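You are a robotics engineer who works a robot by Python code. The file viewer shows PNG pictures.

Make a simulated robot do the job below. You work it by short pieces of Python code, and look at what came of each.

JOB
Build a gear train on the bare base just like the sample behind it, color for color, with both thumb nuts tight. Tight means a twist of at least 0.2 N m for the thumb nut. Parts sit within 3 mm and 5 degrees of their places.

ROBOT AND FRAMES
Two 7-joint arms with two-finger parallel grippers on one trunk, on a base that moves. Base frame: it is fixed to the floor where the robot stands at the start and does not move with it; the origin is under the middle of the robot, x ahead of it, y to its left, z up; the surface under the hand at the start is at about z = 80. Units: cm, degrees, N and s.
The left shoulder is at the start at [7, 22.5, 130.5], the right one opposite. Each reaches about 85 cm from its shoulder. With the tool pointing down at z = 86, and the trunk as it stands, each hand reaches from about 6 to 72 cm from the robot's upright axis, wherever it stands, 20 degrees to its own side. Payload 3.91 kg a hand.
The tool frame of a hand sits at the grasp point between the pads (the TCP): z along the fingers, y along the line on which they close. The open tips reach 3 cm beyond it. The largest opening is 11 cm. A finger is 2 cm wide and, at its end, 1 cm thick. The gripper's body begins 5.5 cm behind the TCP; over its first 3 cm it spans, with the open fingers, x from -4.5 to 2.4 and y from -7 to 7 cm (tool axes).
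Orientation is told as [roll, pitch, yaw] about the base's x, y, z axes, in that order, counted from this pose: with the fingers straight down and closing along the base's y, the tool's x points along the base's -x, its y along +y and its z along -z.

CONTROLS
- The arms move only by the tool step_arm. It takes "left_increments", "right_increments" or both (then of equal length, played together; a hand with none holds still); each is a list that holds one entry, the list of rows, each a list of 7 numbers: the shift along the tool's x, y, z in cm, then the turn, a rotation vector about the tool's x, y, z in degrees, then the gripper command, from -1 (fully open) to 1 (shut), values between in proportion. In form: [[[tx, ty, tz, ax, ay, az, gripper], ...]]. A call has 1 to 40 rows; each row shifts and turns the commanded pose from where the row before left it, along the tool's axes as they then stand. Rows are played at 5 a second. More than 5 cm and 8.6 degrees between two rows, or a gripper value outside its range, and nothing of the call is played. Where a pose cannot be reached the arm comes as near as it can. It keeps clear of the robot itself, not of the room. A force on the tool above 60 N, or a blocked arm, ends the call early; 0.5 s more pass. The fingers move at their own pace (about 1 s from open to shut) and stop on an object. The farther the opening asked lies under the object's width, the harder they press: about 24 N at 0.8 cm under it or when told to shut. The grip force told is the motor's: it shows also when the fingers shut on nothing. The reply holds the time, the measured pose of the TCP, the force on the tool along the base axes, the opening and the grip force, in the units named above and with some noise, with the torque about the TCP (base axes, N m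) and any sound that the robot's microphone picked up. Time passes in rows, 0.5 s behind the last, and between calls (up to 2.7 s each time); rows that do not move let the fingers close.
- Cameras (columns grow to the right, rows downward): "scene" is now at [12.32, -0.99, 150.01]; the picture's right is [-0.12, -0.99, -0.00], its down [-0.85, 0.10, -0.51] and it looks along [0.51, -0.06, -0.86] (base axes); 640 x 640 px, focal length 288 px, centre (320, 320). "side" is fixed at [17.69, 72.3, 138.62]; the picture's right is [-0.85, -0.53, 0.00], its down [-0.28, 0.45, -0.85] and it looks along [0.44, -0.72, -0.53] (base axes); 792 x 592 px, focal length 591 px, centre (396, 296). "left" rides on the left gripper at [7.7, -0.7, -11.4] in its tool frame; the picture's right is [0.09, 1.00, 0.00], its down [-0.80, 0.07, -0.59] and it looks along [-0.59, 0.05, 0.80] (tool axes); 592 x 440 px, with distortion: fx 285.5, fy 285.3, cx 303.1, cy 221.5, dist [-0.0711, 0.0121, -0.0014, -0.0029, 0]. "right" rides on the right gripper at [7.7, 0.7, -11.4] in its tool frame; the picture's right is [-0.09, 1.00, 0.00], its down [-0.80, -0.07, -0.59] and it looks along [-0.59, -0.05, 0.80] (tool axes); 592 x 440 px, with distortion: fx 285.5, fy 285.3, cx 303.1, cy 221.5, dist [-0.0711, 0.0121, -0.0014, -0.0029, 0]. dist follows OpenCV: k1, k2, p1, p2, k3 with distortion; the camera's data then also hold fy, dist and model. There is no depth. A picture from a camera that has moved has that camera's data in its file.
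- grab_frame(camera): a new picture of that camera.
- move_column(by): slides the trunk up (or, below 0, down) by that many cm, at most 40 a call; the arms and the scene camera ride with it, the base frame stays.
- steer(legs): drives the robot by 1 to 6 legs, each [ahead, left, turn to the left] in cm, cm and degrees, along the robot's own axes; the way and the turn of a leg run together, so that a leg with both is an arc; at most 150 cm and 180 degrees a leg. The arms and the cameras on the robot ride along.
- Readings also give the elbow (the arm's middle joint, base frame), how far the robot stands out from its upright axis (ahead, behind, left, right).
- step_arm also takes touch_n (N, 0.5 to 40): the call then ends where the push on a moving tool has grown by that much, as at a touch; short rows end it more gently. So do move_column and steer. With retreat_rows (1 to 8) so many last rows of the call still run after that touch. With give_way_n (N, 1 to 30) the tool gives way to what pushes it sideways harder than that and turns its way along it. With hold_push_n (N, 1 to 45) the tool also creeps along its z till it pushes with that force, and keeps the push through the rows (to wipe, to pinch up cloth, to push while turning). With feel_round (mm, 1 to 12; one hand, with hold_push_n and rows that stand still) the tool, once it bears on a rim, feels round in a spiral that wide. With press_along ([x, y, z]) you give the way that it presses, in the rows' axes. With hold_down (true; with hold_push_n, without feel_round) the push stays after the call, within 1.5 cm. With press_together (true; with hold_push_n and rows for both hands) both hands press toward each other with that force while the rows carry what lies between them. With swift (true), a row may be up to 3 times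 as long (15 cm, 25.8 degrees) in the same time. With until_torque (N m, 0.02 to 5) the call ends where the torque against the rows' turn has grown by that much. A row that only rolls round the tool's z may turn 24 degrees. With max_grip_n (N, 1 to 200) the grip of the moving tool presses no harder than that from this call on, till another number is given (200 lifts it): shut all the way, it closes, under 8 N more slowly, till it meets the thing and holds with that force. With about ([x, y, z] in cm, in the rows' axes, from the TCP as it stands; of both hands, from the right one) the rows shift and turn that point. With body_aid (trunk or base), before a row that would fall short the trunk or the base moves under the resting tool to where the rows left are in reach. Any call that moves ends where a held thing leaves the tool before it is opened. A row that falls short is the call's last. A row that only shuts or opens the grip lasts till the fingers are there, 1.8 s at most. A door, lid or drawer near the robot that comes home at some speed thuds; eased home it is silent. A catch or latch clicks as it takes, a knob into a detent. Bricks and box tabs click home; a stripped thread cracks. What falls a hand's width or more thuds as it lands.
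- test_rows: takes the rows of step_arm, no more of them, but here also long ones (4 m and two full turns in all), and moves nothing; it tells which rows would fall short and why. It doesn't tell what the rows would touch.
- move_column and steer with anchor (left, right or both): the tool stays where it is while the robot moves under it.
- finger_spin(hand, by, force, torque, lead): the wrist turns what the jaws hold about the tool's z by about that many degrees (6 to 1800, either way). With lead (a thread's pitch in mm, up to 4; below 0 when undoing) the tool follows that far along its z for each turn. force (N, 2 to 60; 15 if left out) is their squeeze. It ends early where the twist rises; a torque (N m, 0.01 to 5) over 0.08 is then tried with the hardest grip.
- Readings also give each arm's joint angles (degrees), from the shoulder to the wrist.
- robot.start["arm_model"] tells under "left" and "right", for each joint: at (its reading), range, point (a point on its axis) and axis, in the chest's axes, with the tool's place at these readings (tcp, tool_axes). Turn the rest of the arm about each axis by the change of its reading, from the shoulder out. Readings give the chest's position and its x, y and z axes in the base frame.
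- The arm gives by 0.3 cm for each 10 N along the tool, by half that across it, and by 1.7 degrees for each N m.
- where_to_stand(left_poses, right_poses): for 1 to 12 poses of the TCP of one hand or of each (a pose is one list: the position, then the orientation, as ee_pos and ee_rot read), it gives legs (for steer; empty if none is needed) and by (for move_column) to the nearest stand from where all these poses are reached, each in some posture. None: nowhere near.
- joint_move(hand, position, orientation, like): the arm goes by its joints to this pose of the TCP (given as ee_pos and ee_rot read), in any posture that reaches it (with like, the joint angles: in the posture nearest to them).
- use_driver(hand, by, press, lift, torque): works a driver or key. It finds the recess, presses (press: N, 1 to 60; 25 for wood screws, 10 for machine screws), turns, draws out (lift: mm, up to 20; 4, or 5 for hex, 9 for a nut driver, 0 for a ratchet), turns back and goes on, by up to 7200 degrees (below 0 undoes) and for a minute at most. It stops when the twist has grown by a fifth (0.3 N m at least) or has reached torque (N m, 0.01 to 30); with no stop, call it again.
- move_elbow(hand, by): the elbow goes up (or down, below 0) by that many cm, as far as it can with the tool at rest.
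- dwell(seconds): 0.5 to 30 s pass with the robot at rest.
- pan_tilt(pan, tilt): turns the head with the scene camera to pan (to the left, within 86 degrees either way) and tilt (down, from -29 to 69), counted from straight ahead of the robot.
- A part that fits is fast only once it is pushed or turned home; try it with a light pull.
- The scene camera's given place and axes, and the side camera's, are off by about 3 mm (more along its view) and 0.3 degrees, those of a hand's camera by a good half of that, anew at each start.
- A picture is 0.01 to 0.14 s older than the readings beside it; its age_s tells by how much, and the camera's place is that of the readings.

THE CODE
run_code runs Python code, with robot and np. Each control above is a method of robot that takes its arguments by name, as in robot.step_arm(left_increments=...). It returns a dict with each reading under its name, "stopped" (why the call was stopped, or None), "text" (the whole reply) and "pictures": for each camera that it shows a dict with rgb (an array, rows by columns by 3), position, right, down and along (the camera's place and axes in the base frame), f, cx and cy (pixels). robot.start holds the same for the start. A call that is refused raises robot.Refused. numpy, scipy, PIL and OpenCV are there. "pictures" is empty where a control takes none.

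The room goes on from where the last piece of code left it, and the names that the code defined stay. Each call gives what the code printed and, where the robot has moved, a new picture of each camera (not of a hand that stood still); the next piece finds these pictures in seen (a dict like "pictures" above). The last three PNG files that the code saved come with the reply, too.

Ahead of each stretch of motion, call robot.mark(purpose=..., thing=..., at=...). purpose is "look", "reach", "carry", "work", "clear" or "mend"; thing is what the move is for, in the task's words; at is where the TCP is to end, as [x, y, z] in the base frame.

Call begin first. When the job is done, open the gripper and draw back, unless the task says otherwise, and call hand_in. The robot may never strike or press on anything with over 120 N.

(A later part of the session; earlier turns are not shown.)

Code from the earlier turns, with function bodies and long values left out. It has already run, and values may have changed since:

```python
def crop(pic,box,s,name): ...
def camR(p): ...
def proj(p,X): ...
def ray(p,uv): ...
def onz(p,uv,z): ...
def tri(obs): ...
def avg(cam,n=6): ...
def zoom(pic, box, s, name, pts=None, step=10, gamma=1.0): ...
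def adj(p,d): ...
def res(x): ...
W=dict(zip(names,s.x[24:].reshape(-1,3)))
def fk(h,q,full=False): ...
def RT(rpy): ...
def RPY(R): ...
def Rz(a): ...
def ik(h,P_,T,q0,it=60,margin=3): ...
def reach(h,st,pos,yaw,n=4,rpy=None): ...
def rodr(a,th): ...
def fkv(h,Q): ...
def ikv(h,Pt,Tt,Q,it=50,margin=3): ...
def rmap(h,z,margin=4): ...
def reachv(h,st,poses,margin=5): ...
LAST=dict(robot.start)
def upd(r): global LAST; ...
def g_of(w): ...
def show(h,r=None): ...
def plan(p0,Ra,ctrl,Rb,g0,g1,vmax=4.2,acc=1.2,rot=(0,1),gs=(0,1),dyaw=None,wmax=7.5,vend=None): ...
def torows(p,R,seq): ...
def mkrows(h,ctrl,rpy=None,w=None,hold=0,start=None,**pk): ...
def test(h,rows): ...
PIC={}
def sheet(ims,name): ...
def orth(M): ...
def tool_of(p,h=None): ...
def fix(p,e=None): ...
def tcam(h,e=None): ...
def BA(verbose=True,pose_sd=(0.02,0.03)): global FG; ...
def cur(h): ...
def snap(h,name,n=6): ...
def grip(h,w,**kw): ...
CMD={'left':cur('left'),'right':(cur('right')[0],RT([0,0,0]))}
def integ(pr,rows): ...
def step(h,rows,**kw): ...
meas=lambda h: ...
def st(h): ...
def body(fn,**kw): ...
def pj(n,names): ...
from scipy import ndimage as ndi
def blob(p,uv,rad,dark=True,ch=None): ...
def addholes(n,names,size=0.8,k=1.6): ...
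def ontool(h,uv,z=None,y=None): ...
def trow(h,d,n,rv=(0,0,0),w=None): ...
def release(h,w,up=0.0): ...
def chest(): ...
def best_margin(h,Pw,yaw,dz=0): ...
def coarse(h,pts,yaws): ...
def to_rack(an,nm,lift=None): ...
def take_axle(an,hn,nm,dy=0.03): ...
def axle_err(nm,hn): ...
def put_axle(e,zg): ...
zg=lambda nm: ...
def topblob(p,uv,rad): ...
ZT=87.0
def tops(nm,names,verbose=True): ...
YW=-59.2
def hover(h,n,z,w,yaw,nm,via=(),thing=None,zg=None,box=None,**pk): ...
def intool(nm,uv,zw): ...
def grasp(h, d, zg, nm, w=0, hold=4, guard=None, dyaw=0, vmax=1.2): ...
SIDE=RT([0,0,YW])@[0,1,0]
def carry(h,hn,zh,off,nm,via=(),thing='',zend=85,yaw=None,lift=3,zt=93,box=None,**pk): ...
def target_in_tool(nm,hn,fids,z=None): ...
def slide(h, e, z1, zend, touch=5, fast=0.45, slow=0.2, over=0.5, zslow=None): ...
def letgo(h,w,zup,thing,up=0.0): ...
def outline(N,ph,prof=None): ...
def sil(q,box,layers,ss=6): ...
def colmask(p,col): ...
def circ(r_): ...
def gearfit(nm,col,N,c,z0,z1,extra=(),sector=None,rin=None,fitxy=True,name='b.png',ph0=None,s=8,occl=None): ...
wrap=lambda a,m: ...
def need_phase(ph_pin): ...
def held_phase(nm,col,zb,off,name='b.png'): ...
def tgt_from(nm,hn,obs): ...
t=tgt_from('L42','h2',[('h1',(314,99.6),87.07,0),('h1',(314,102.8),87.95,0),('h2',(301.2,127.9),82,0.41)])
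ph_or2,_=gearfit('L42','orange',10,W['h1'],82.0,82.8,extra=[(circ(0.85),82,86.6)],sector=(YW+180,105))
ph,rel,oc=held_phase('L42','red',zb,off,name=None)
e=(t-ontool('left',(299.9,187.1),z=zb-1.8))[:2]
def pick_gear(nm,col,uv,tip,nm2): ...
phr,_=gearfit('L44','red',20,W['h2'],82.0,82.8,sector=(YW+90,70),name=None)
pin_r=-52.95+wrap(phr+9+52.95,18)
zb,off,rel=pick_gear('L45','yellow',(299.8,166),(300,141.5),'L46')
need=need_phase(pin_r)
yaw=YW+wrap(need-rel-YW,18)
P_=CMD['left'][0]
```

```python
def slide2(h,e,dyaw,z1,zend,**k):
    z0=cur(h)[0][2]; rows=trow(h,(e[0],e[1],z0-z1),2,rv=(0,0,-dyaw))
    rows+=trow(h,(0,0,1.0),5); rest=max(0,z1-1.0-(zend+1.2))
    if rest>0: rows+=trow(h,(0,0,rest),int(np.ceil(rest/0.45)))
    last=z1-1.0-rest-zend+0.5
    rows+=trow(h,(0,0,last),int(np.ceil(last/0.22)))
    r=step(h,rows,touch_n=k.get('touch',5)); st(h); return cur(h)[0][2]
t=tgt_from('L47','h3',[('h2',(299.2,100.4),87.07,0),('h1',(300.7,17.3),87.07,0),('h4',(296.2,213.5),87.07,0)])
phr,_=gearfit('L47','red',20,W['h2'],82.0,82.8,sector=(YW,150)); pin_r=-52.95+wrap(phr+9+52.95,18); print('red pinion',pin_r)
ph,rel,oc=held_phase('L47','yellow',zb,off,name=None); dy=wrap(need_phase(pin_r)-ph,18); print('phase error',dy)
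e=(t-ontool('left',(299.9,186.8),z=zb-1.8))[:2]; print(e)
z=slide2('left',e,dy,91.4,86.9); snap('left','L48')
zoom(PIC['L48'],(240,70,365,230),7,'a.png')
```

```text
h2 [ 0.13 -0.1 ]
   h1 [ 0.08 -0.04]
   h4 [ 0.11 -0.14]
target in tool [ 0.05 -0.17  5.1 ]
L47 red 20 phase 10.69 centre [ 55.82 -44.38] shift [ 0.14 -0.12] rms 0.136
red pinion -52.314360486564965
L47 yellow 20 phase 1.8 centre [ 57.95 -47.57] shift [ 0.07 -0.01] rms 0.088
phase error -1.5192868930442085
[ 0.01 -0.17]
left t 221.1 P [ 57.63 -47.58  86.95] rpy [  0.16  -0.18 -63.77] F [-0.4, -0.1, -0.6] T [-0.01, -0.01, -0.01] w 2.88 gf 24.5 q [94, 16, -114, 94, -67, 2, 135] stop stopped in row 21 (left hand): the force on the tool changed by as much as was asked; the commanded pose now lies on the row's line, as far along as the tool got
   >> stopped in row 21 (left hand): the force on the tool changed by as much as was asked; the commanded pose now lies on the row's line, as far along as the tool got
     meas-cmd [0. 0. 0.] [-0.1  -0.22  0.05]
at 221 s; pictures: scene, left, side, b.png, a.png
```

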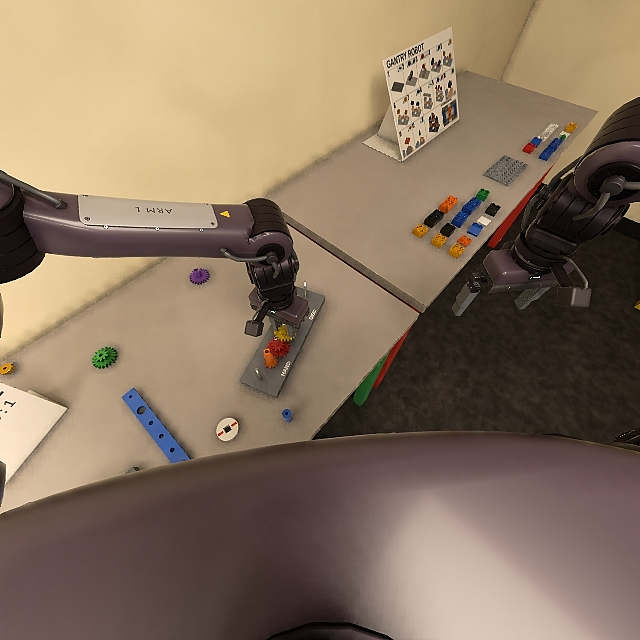

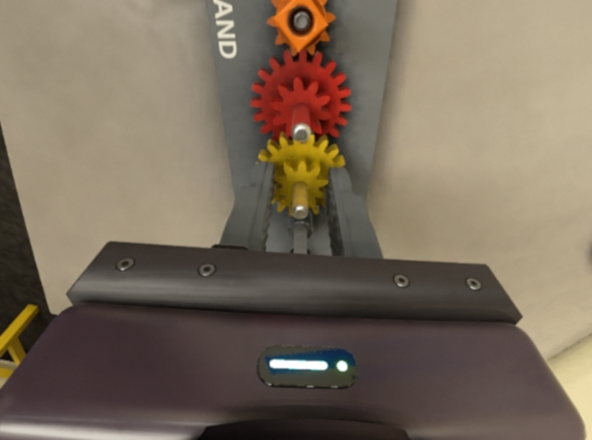

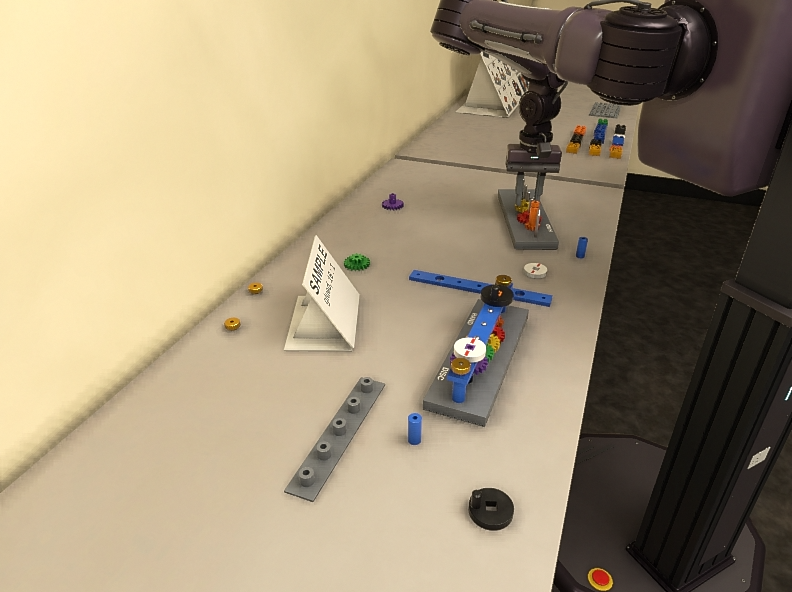

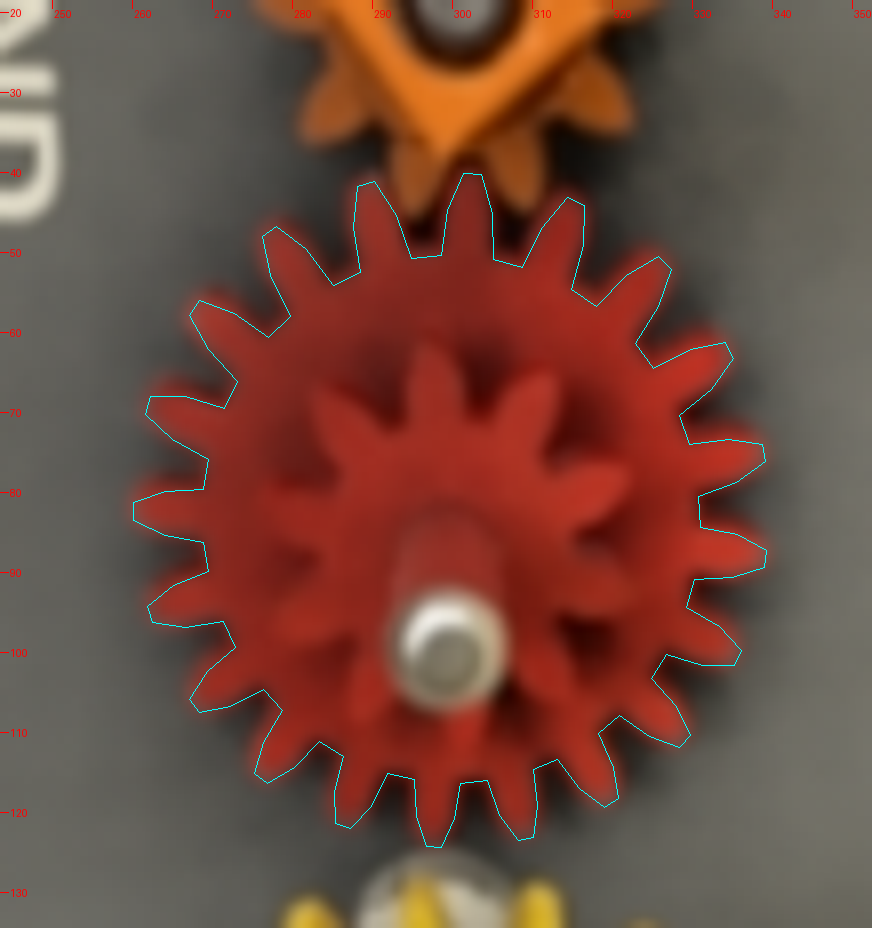

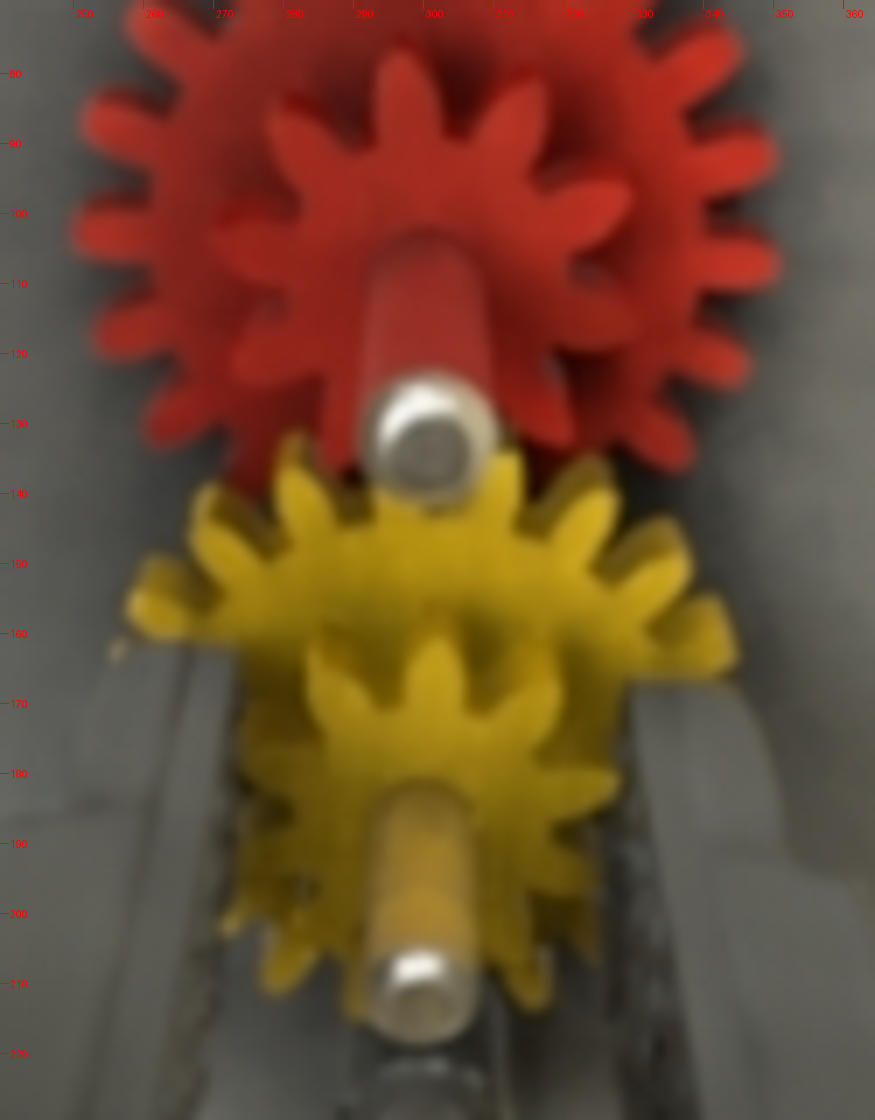

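```python
def bright(nm,c,z,r_,ph,N):
    a=np.radians(ph)+2*np.pi*np.arange(N)/N; uv=proj(fix(PIC[nm]),np.c_[c[0]+r_*np.cos(a),c[1]+r_*np.sin(a),np.full(N,z)])
    return ndi.map_coordinates(PIC[nm]['rgb'].astype(float).mean(2),uv.T[::-1],order=1).mean()
cg=onz(fix(PIC['L22']),(542,76.3),81.8); print(cg,[bright('L22',cg,81.8,1.25,a,10) for a in (17,-1)])
yg=-55 if bright('L22',cg,81.8,1.25,17,10)>bright('L22',cg,81.8,1.25,-1,10) else -37
letgo('left',4.4,92.3,'yellow gear'); snap('left','L49')
P_=CMD['left'][0]
hover('left','green',86.7,4.4,-19 if yg==-55 else -37,'L50',via=[[P_[0]+5,P_[1]+4,92.8],[75,-19,91.5]],thing='green gear',zg=83.9,box=(245,105,355,215))
zoom(PIC['L49'],(245,70,355,215),8,'b.png',step=5)
```

```text
[ 78.63 -11.06  81.8 ] [np.float64(110.50680942461113), np.float64(49.61674763391868)]
17 rows: every row is in reach
left t 227.7 P [ 78.66 -10.79  86.52] rpy [ -0.01   0.19 -18.95] F [0.1, 0.1, 0.2] T [0.01, -0.02, -0.01] w 4.37 gf 0.0 q [99, 71, -122, 88, -67, 4, 118] stop None
     meas-cmd [-0.19  0.16 -0.18] [0.05 0.18 0.05]
[298.54 169.5 ]
at 228 s; pictures: scene, left, side, a.png, b.png
```

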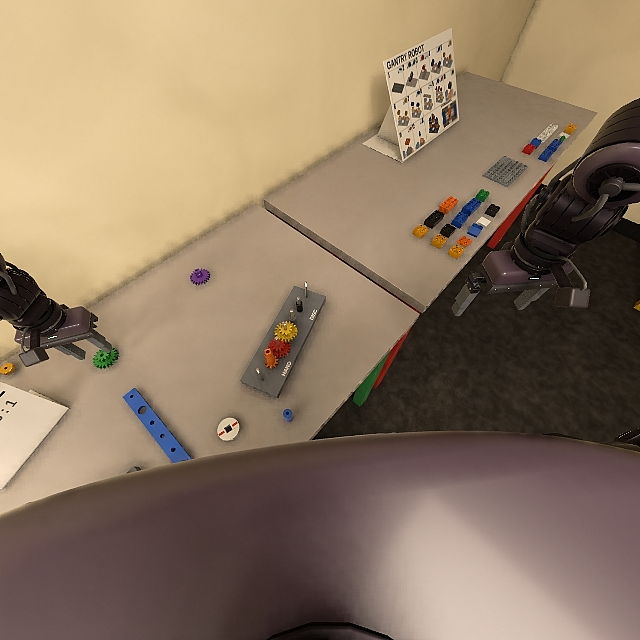

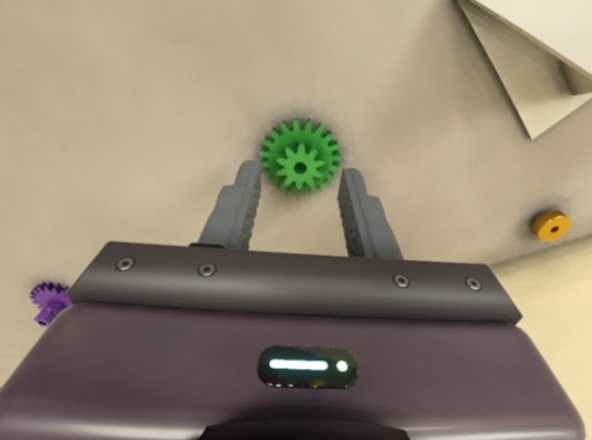

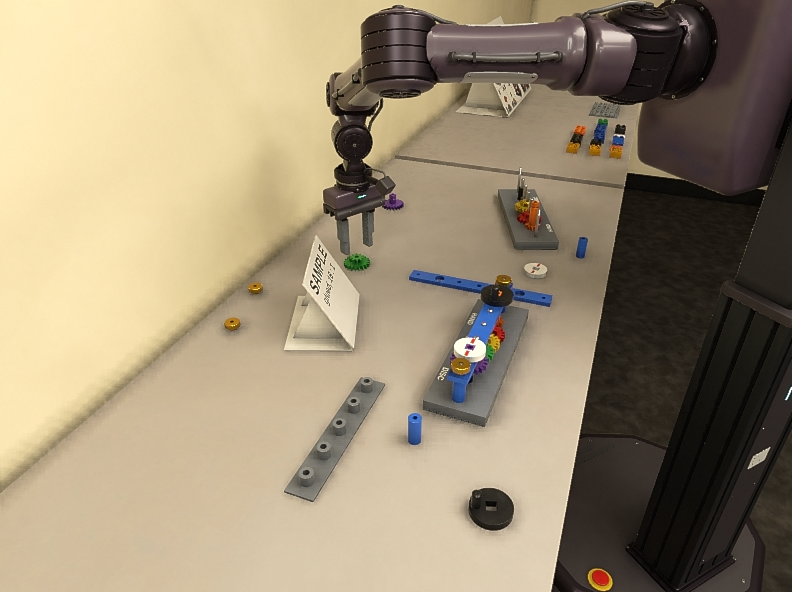

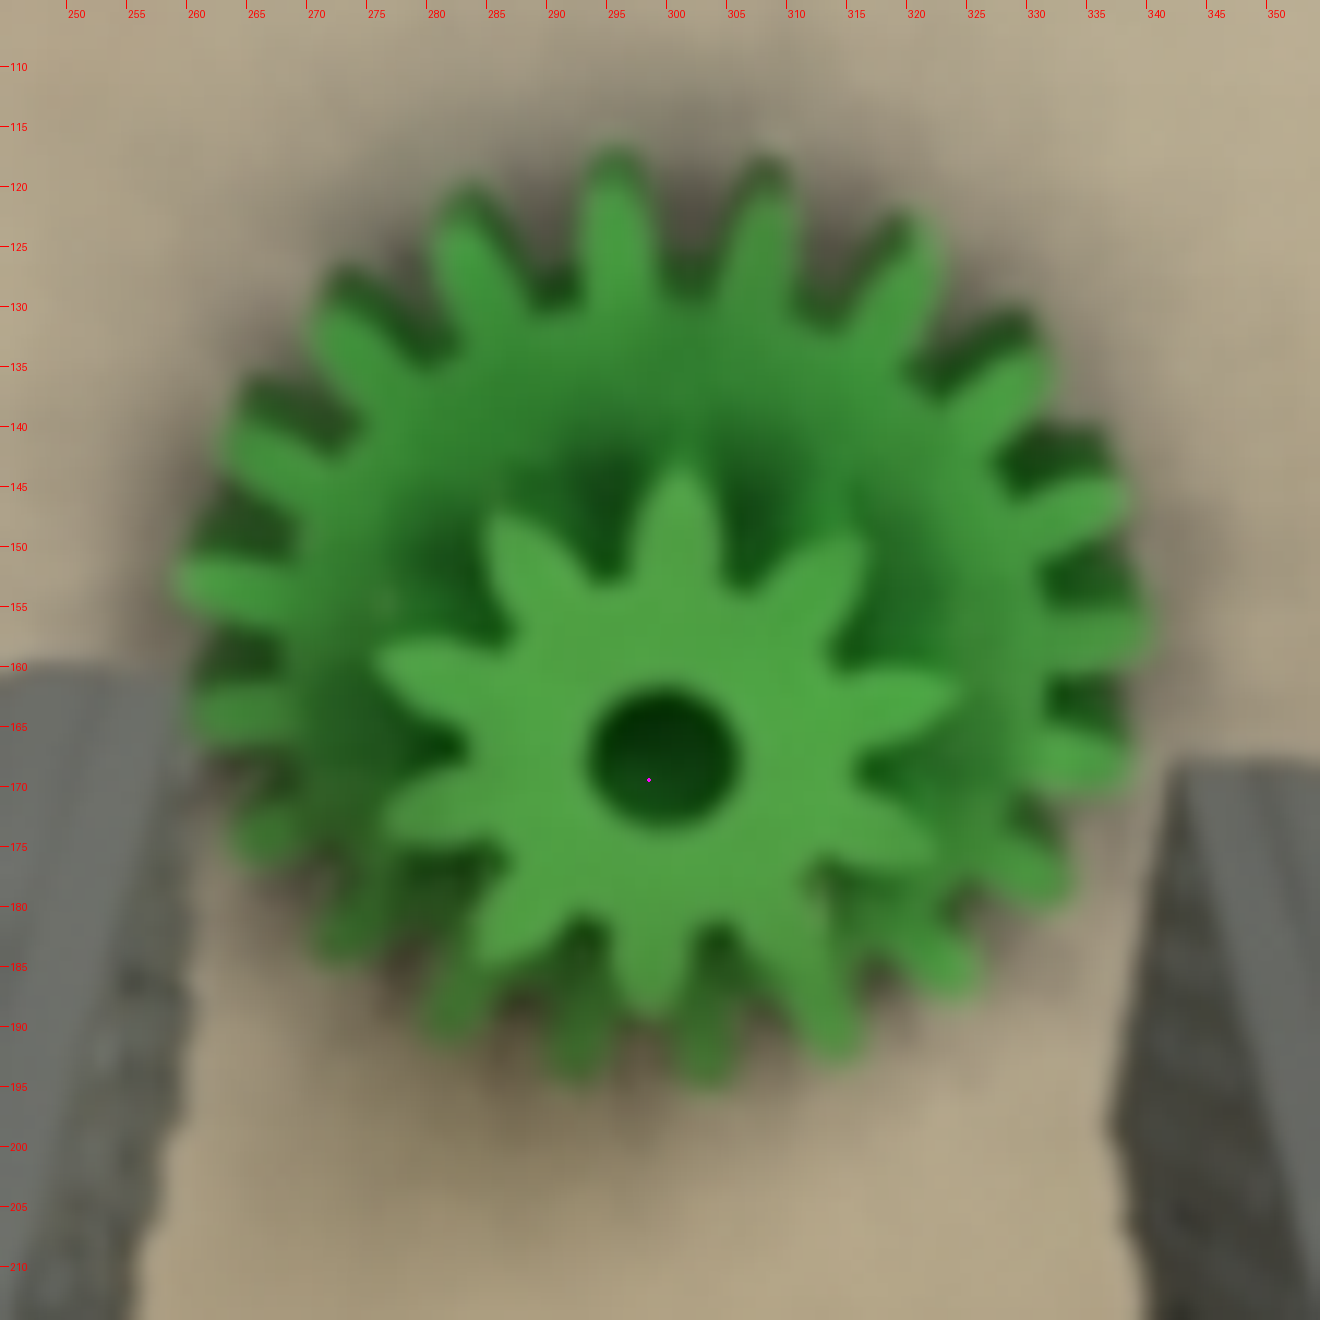

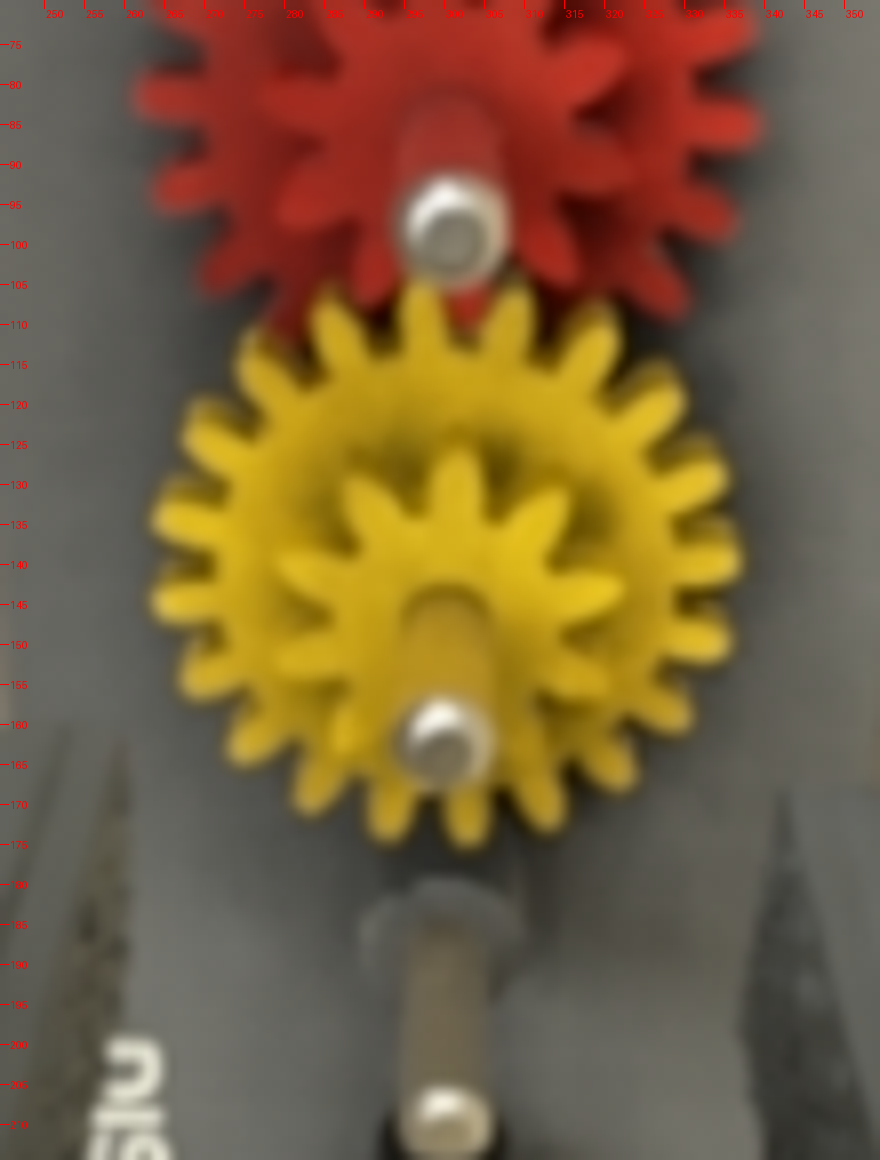

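```python
phy,_=gearfit('L49','yellow',20,W['h3'],82.95,83.75,sector=(YW,150),name=None); pin_y=-63.8+wrap(phy+9+63.8,18); print('yellow pinion',pin_y)
zb,off,rel=pick_gear('L50','green',(299.8,167.6),(301.3,143),'L51')
need=need_phase(pin_y); yaw=YW+wrap(need-rel-YW,18); print('need',need,'yaw',yaw)
P_=CMD['left'][0]
if 2.7<LAST['left_width']<3.1:
    carry('left','h4',92.2,off,'L52',via=[[P_[0]-2,P_[1]-6,91.5],W['h4']*[1,1,0]+8*SIDE+[0,0,93.6]],thing='green gear',zend=87.8,zt=93.5,yaw=yaw,rot=(0.1,0.85),box=(240,5,365,260))
```

```text
L49 yellow 20 phase 17.07 centre [ 57.63 -47.55] shift [ 0.01 -0.03] rms 0.199
yellow pinion -63.92710058630455
L50 green 20 phase 9.55 centre [ 78.8  -10.86] shift [ 0.08 -0.02] rms 0.099
[-0.09 -0.02  4.72] tip angle 162.35374510881934 pin 162.04737192759578 dyaw 0.9935730621837422
left t 230.6 P [ 78.67 -10.85  84.1 ] rpy [ -0.15  -0.03 -17.84] F [0.4, 0.8, 0.2] T [-0.03, 0.0, 0.02] w 2.89 gf 24.0 q [95, 70, -122, 86, -63, 4, 119] stop None
     meas-cmd [-0.26  0.14 -0.02] [-0.15  0.02  0.16]
(np.float64(300.01443319803957), np.float64(186.57192178789765)) 13.645868070171337 [-0.05  0.01  2.3 ]
L51 green 20 phase 9.03 centre [ 78.77 -10.9 ] shift [ 0.05 -0.02] rms 0.078
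rel 8.866775124506077 [-0.11  0.    3.7 ]
need 6.084149553487578 yaw -56.7826255710185
20 rows: every row is in reach
left t 235.4 P [ 59.71 -50.49  92.14] rpy [  0.06  -0.18 -56.71] F [-1.0, 0.3, 0.1] T [0.02, 0.03, 0.03] w 2.89 gf 23.9 q [99, 12, -111, 88, -71, 9, 139] stop None
     meas-cmd [ 0.12  0.21 -0.06] [-0.11 -0.15  0.07]
at 235 s; pictures: scene, left, side, b.png, a.png
```

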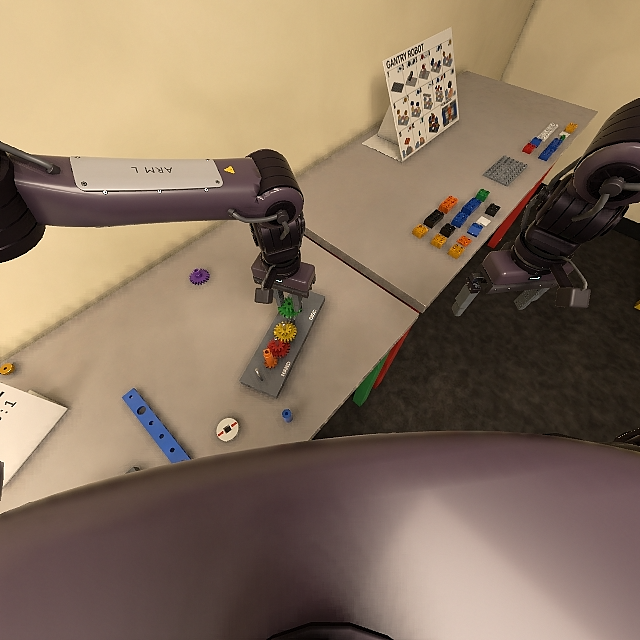

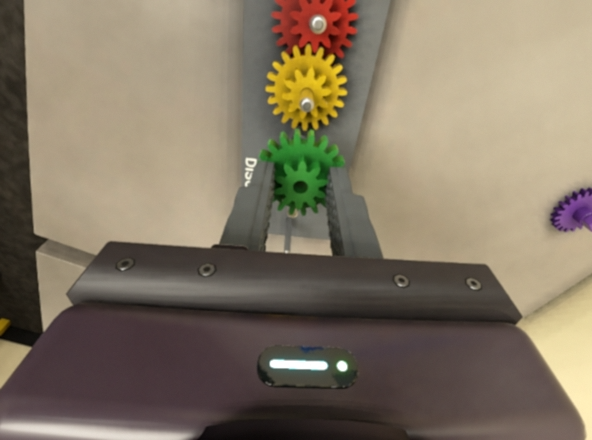

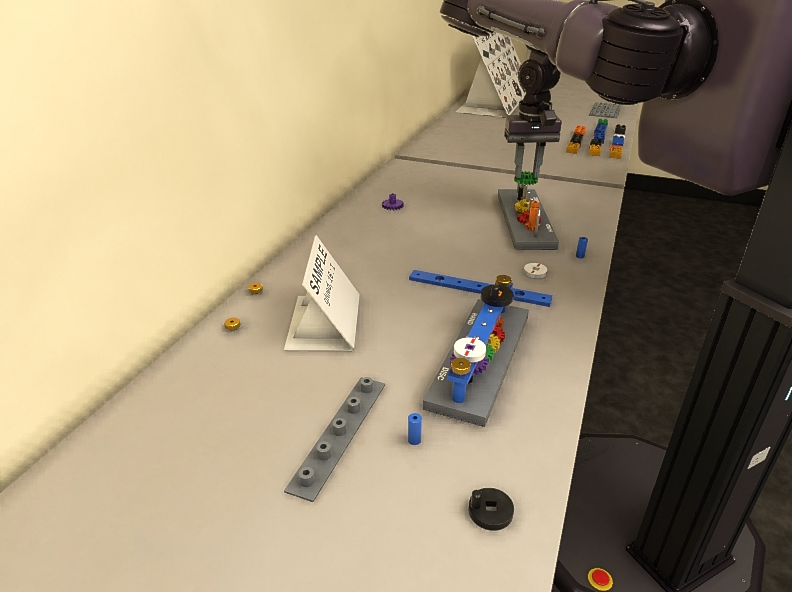

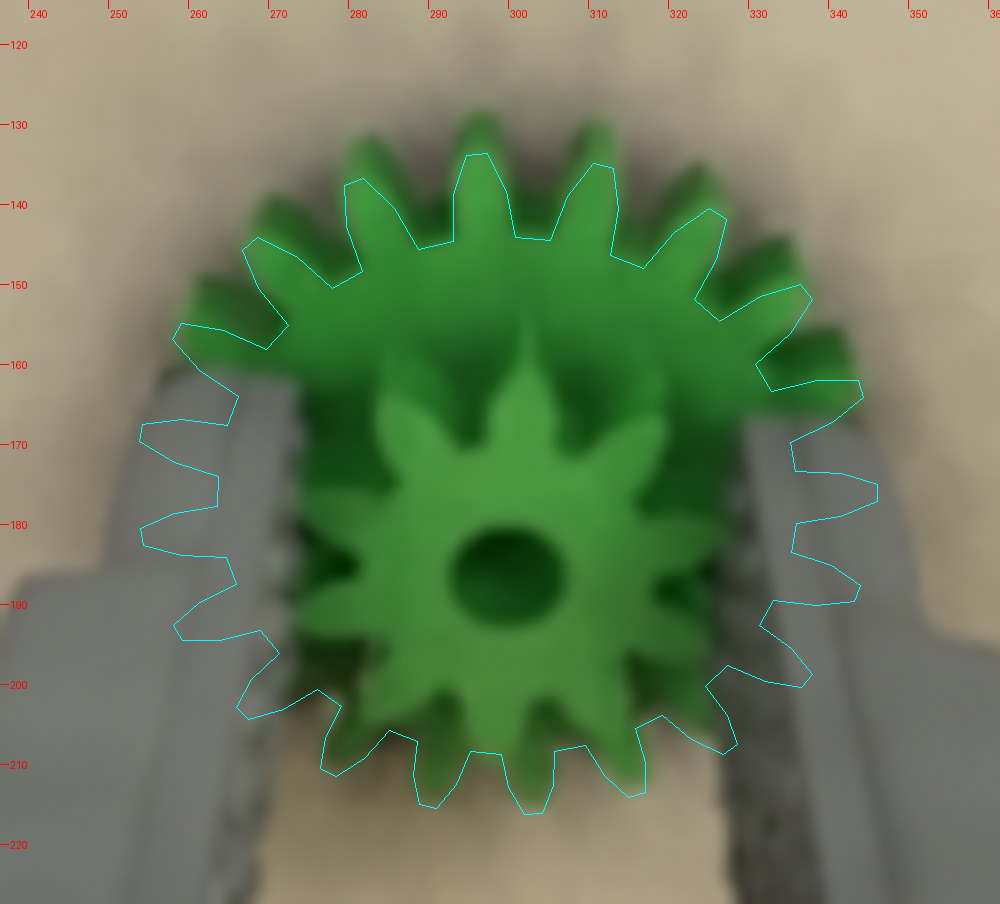

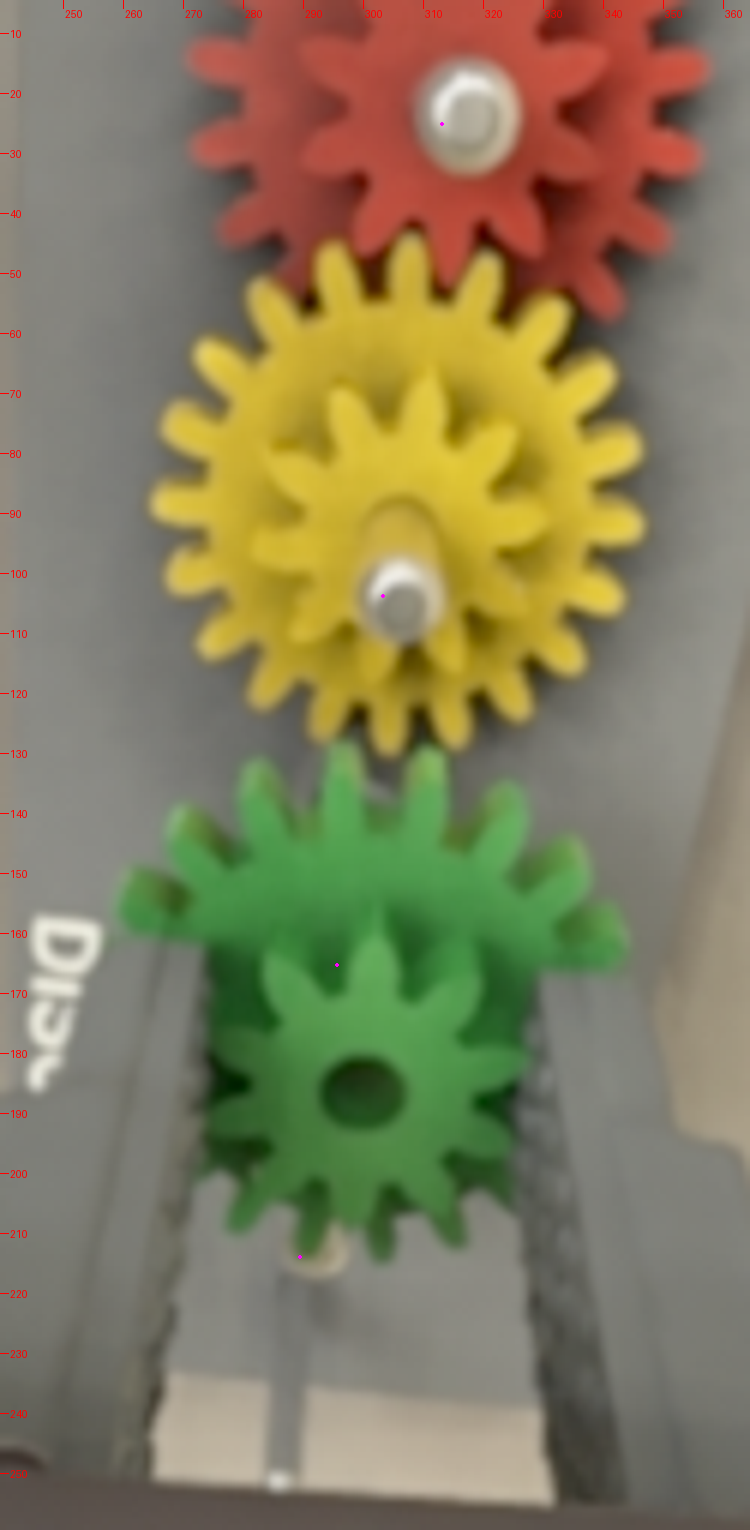

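```python
t=tgt_from('L52','h4',[('h3',(306.3,105.2),87.07,0),('h2',(317.7,24.0),87.07,0),('h5',(292,212.8),87.07,0)])
phy,_=gearfit('L52','yellow',20,W['h3'],82.95,83.75,sector=(YW,150),name=None); pin_y=-63.8+wrap(phy+9+63.8,18); print('yellow pinion',pin_y)
ph,rel,oc=held_phase('L52','green',zb,off,name=None); dy=wrap(need_phase(pin_y)-ph,18); print('phase error',dy)
e=(t-ontool('left',(299.9,186.5),z=2.2))[:2]; print(e)
z=slide2('left',e,dy,91.5,87.9); snap('left','L53')
zoom(PIC['L53'],(240,70,365,230),7,'a.png')
```

```text
h3 [0.16 0.05]
   h2 [0.14 0.17]
   h5 [0.05 0.24]
target in tool [-0.09 -0.1   5.14]
L52 yellow 20 phase 17.51 centre [ 57.8 -47.4] shift [0.18 0.12] rms 0.189
yellow pinion -63.487014293414674
L52 green 20 phase 6.66 centre [ 59.78 -50.55] shift [ 0.03 -0.01] rms 0.134
phase error -0.7963915839553248
[-0.1 -0.1]
left t 239.7 P [ 59.59 -50.7   88.01] rpy [  0.09  -0.04 -57.09] F [-0.1, 0.1, -0.6] T [-0.02, 0.0, -0.01] w 2.89 gf 23.8 q [95, 11, -114, 85, -67, 6, 138] stop stopped in row 19 (left hand): the force on the tool changed by as much as was asked; the commanded pose now lies on the row's line, as far along as the tool got
   >> stopped in row 19 (left hand): the force on the tool changed by as much as was asked; the commanded pose now lies on the row's line, as far along as the tool got
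     meas-cmd [0. 0. 0.] [ 0.01 -0.1   0.49]
at 240 s; pictures: scene, left, side, a.png
```

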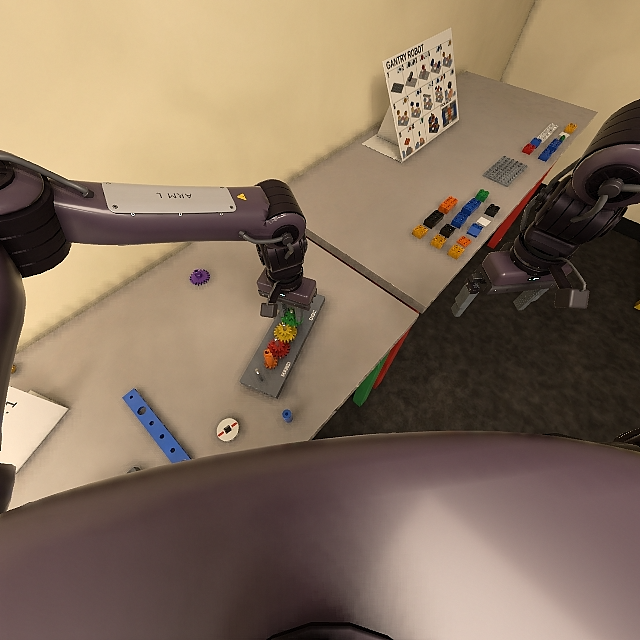

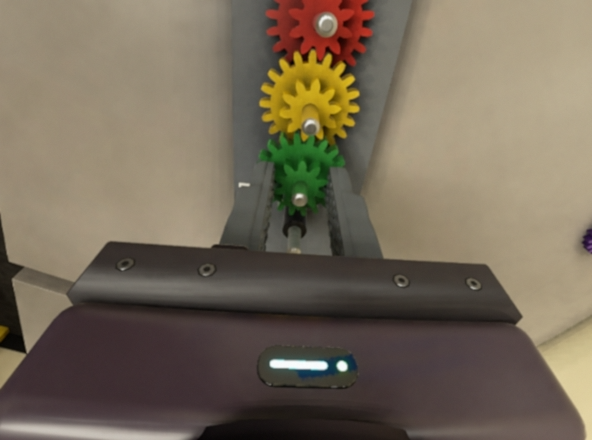

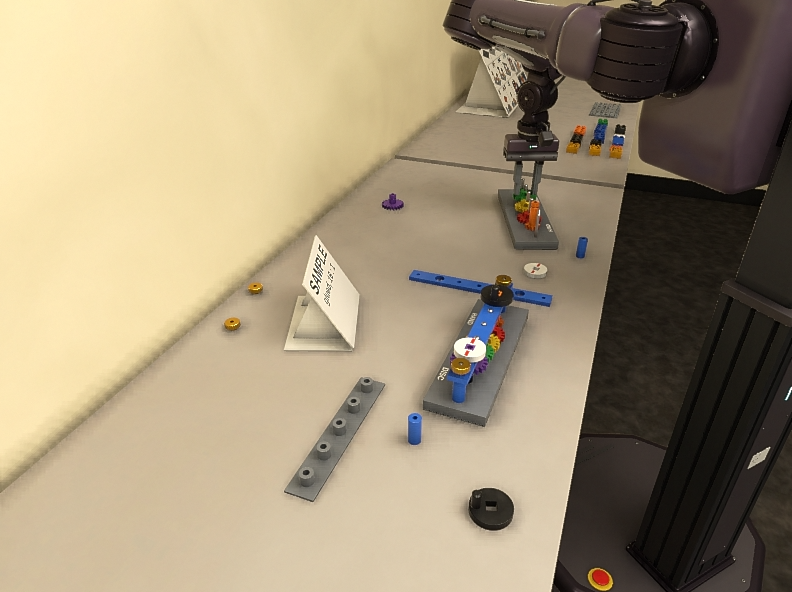

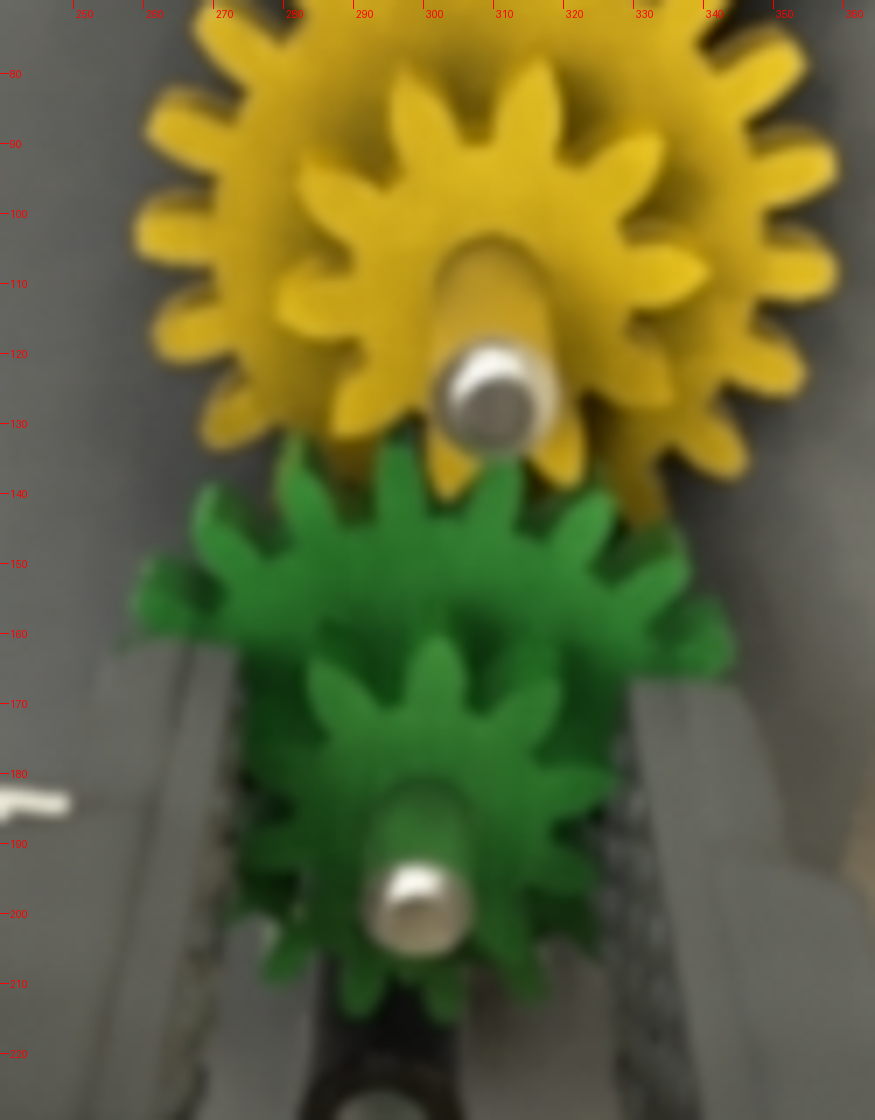

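```python
letgo('left',4.4,92.3,'green gear'); snap('left','L54')
a=W['purple']
test('left',coarse('left',[[70,-45,92.5],[a[0],a[1],90],[a[0],a[1],87.5],[a[0],a[1],84],[a[0],a[1],88],[75,-45,93]],[-55,-50,-50,-50,-50,-55]))
print(best_margin('left',[a[0],a[1],84],-50),best_margin('left',[a[0],a[1],84],-50,-4))
```

```text
6 rows: every row is in reach
(np.float64(0.0), [72, 9, -20, 2, -53, -63, 28], 'q1 range', np.float64(72.0), np.float64(72.0)) (np.float64(4.5), [85, 4, -143, 17, -63, 47, 98], 'q1 range', np.float64(84.0), np.float64(91.0))
at 242 s; pictures: scene, left, side
```

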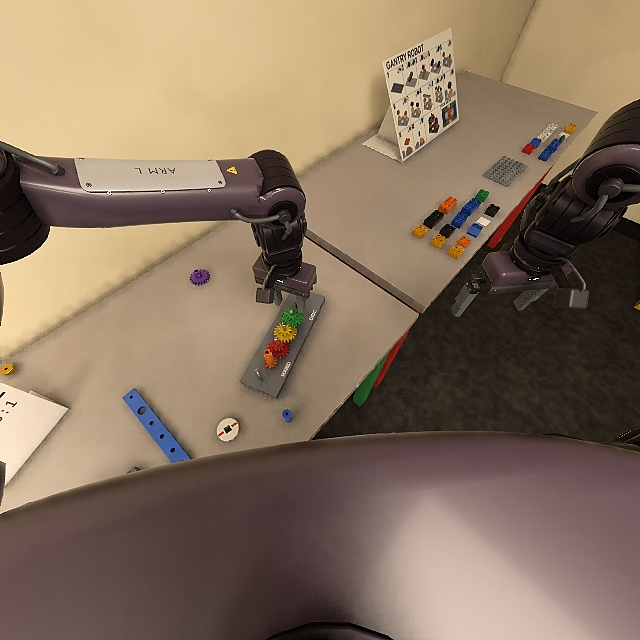

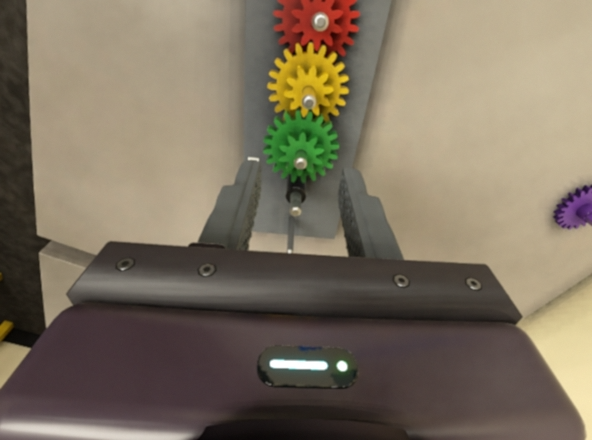

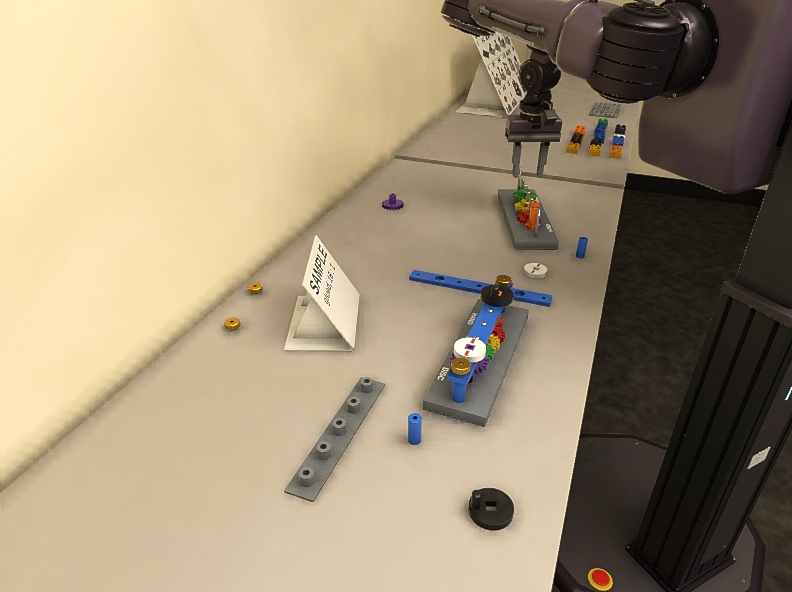

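```python
u=np.array([0.894,-0.447])
for ex in (0.7,1.5,2.5,3.5):
    b=a[:2]+ex*u; print(ex,end=' ')
    test('left',coarse('left',[[70,-45,92.5],[b[0],b[1],90],[b[0],b[1],84]],[-55,-50,-50]))
c,A=chest(); q=LAST['left_joint angles']; print('model check',c+A@fk('left',q)[0],cur('left')[0],c)
```

```text
0.7 3 rows: left hand would fall short: row 3 (row 3: joint 3 at its end (1 is at the shoulder); short by 3.0 cm and 0.0 degrees; another posture of the arm reaches the last pose; with body_aid the robot looks for a place from which the rows are in reach)
1.5 3 rows: left hand would fall short: row 2, 3 (row 2: joint 3 at its end (1 is at the shoulder); short by 0.8 cm and 0.0 degrees; another posture of the arm reaches the last pose; with body_aid the robot looks for a place from which the rows are in reach)
2.5 3 rows: left hand would fall short: row 2, 3 (row 2: joint 3 at its end (1 is at the shoulder); short by 2.1 cm and 0.0 degrees; another posture of the arm reaches the last pose; with body_aid the robot looks for a place from which the rows are in reach)
3.5 3 rows: left hand would fall short: row 2, 3 (row 2: joint 3 at its end (1 is at the shoulder); short by 3.4 cm and 1.0 degrees; the last pose is in reach with the trunk moved by -5.0 cm; with body_aid the robot looks for a place from which the rows are in reach)
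model check [ 59.16 -50.45  92.44] [ 59.46 -50.76  92.29] [ 17.23 -28.3  123.48]
at 242 s; pictures: scene, side
```

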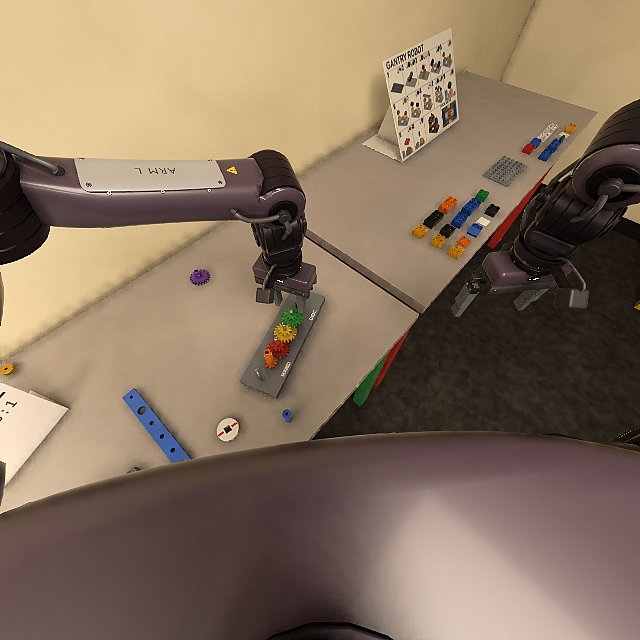

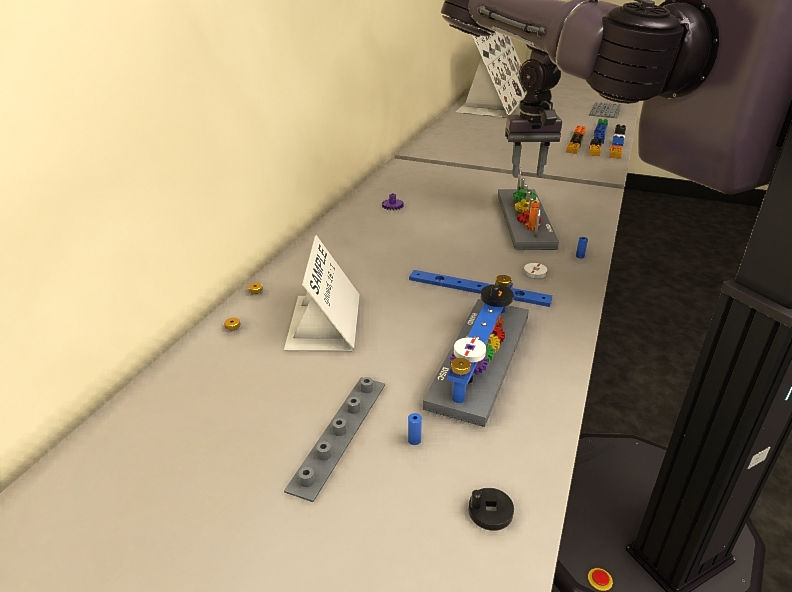

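```python
robot.mark(purpose='reach',thing='purple gear',at=[a[0],a[1],84])
P_=CMD['left'][0]
rows=mkrows('left',[[P_[0]+6,P_[1]+3,94.5],[a[0],a[1],94.7]],-50,w=3.6,vend=0.8)
if 'every row' in test('left',rows):
    step('left',rows); st('left')
    body(robot.move_column,by=-7); upd(robot.dwell(seconds=0.5)); st('left'); snap('left','L55')
    zoom(PIC['L55'],(245,100,355,210),11,'a.png',pj('L55',['purple']),step=5)
```

```text
12 rows: every row is in reach
left t 245.8 P [ 87.65 -39.01  94.8 ] rpy [ -0.27  -0.08 -50.  ] F [-0.6, -0.9, 0.2] T [0.02, -0.01, 0.0] w 3.69 gf 0.0 q [97, 11, -132, 32, -72, 37, 94] stop None
     meas-cmd [-0.22 -0.14  0.1 ] [-0.23  0.16  0.  ]
base [ 16.95 -28.23 -30.3 ] chest [17.24, -28.25, 116.49] stop None
left t 247.8 P [ 87.71 -38.9   87.73] rpy [ -0.09  -0.17 -49.83] F [0.5, 0.0, 0.3] T [0.0, -0.04, -0.02] w 3.69 gf 0.1 q [97, 12, -132, 33, -71, 38, 95] stop None
     meas-cmd [-0.17 -0.02 -0.14] [-0.18 -0.04  0.17]
at 248 s; pictures: scene, right, left, side, a.png
```

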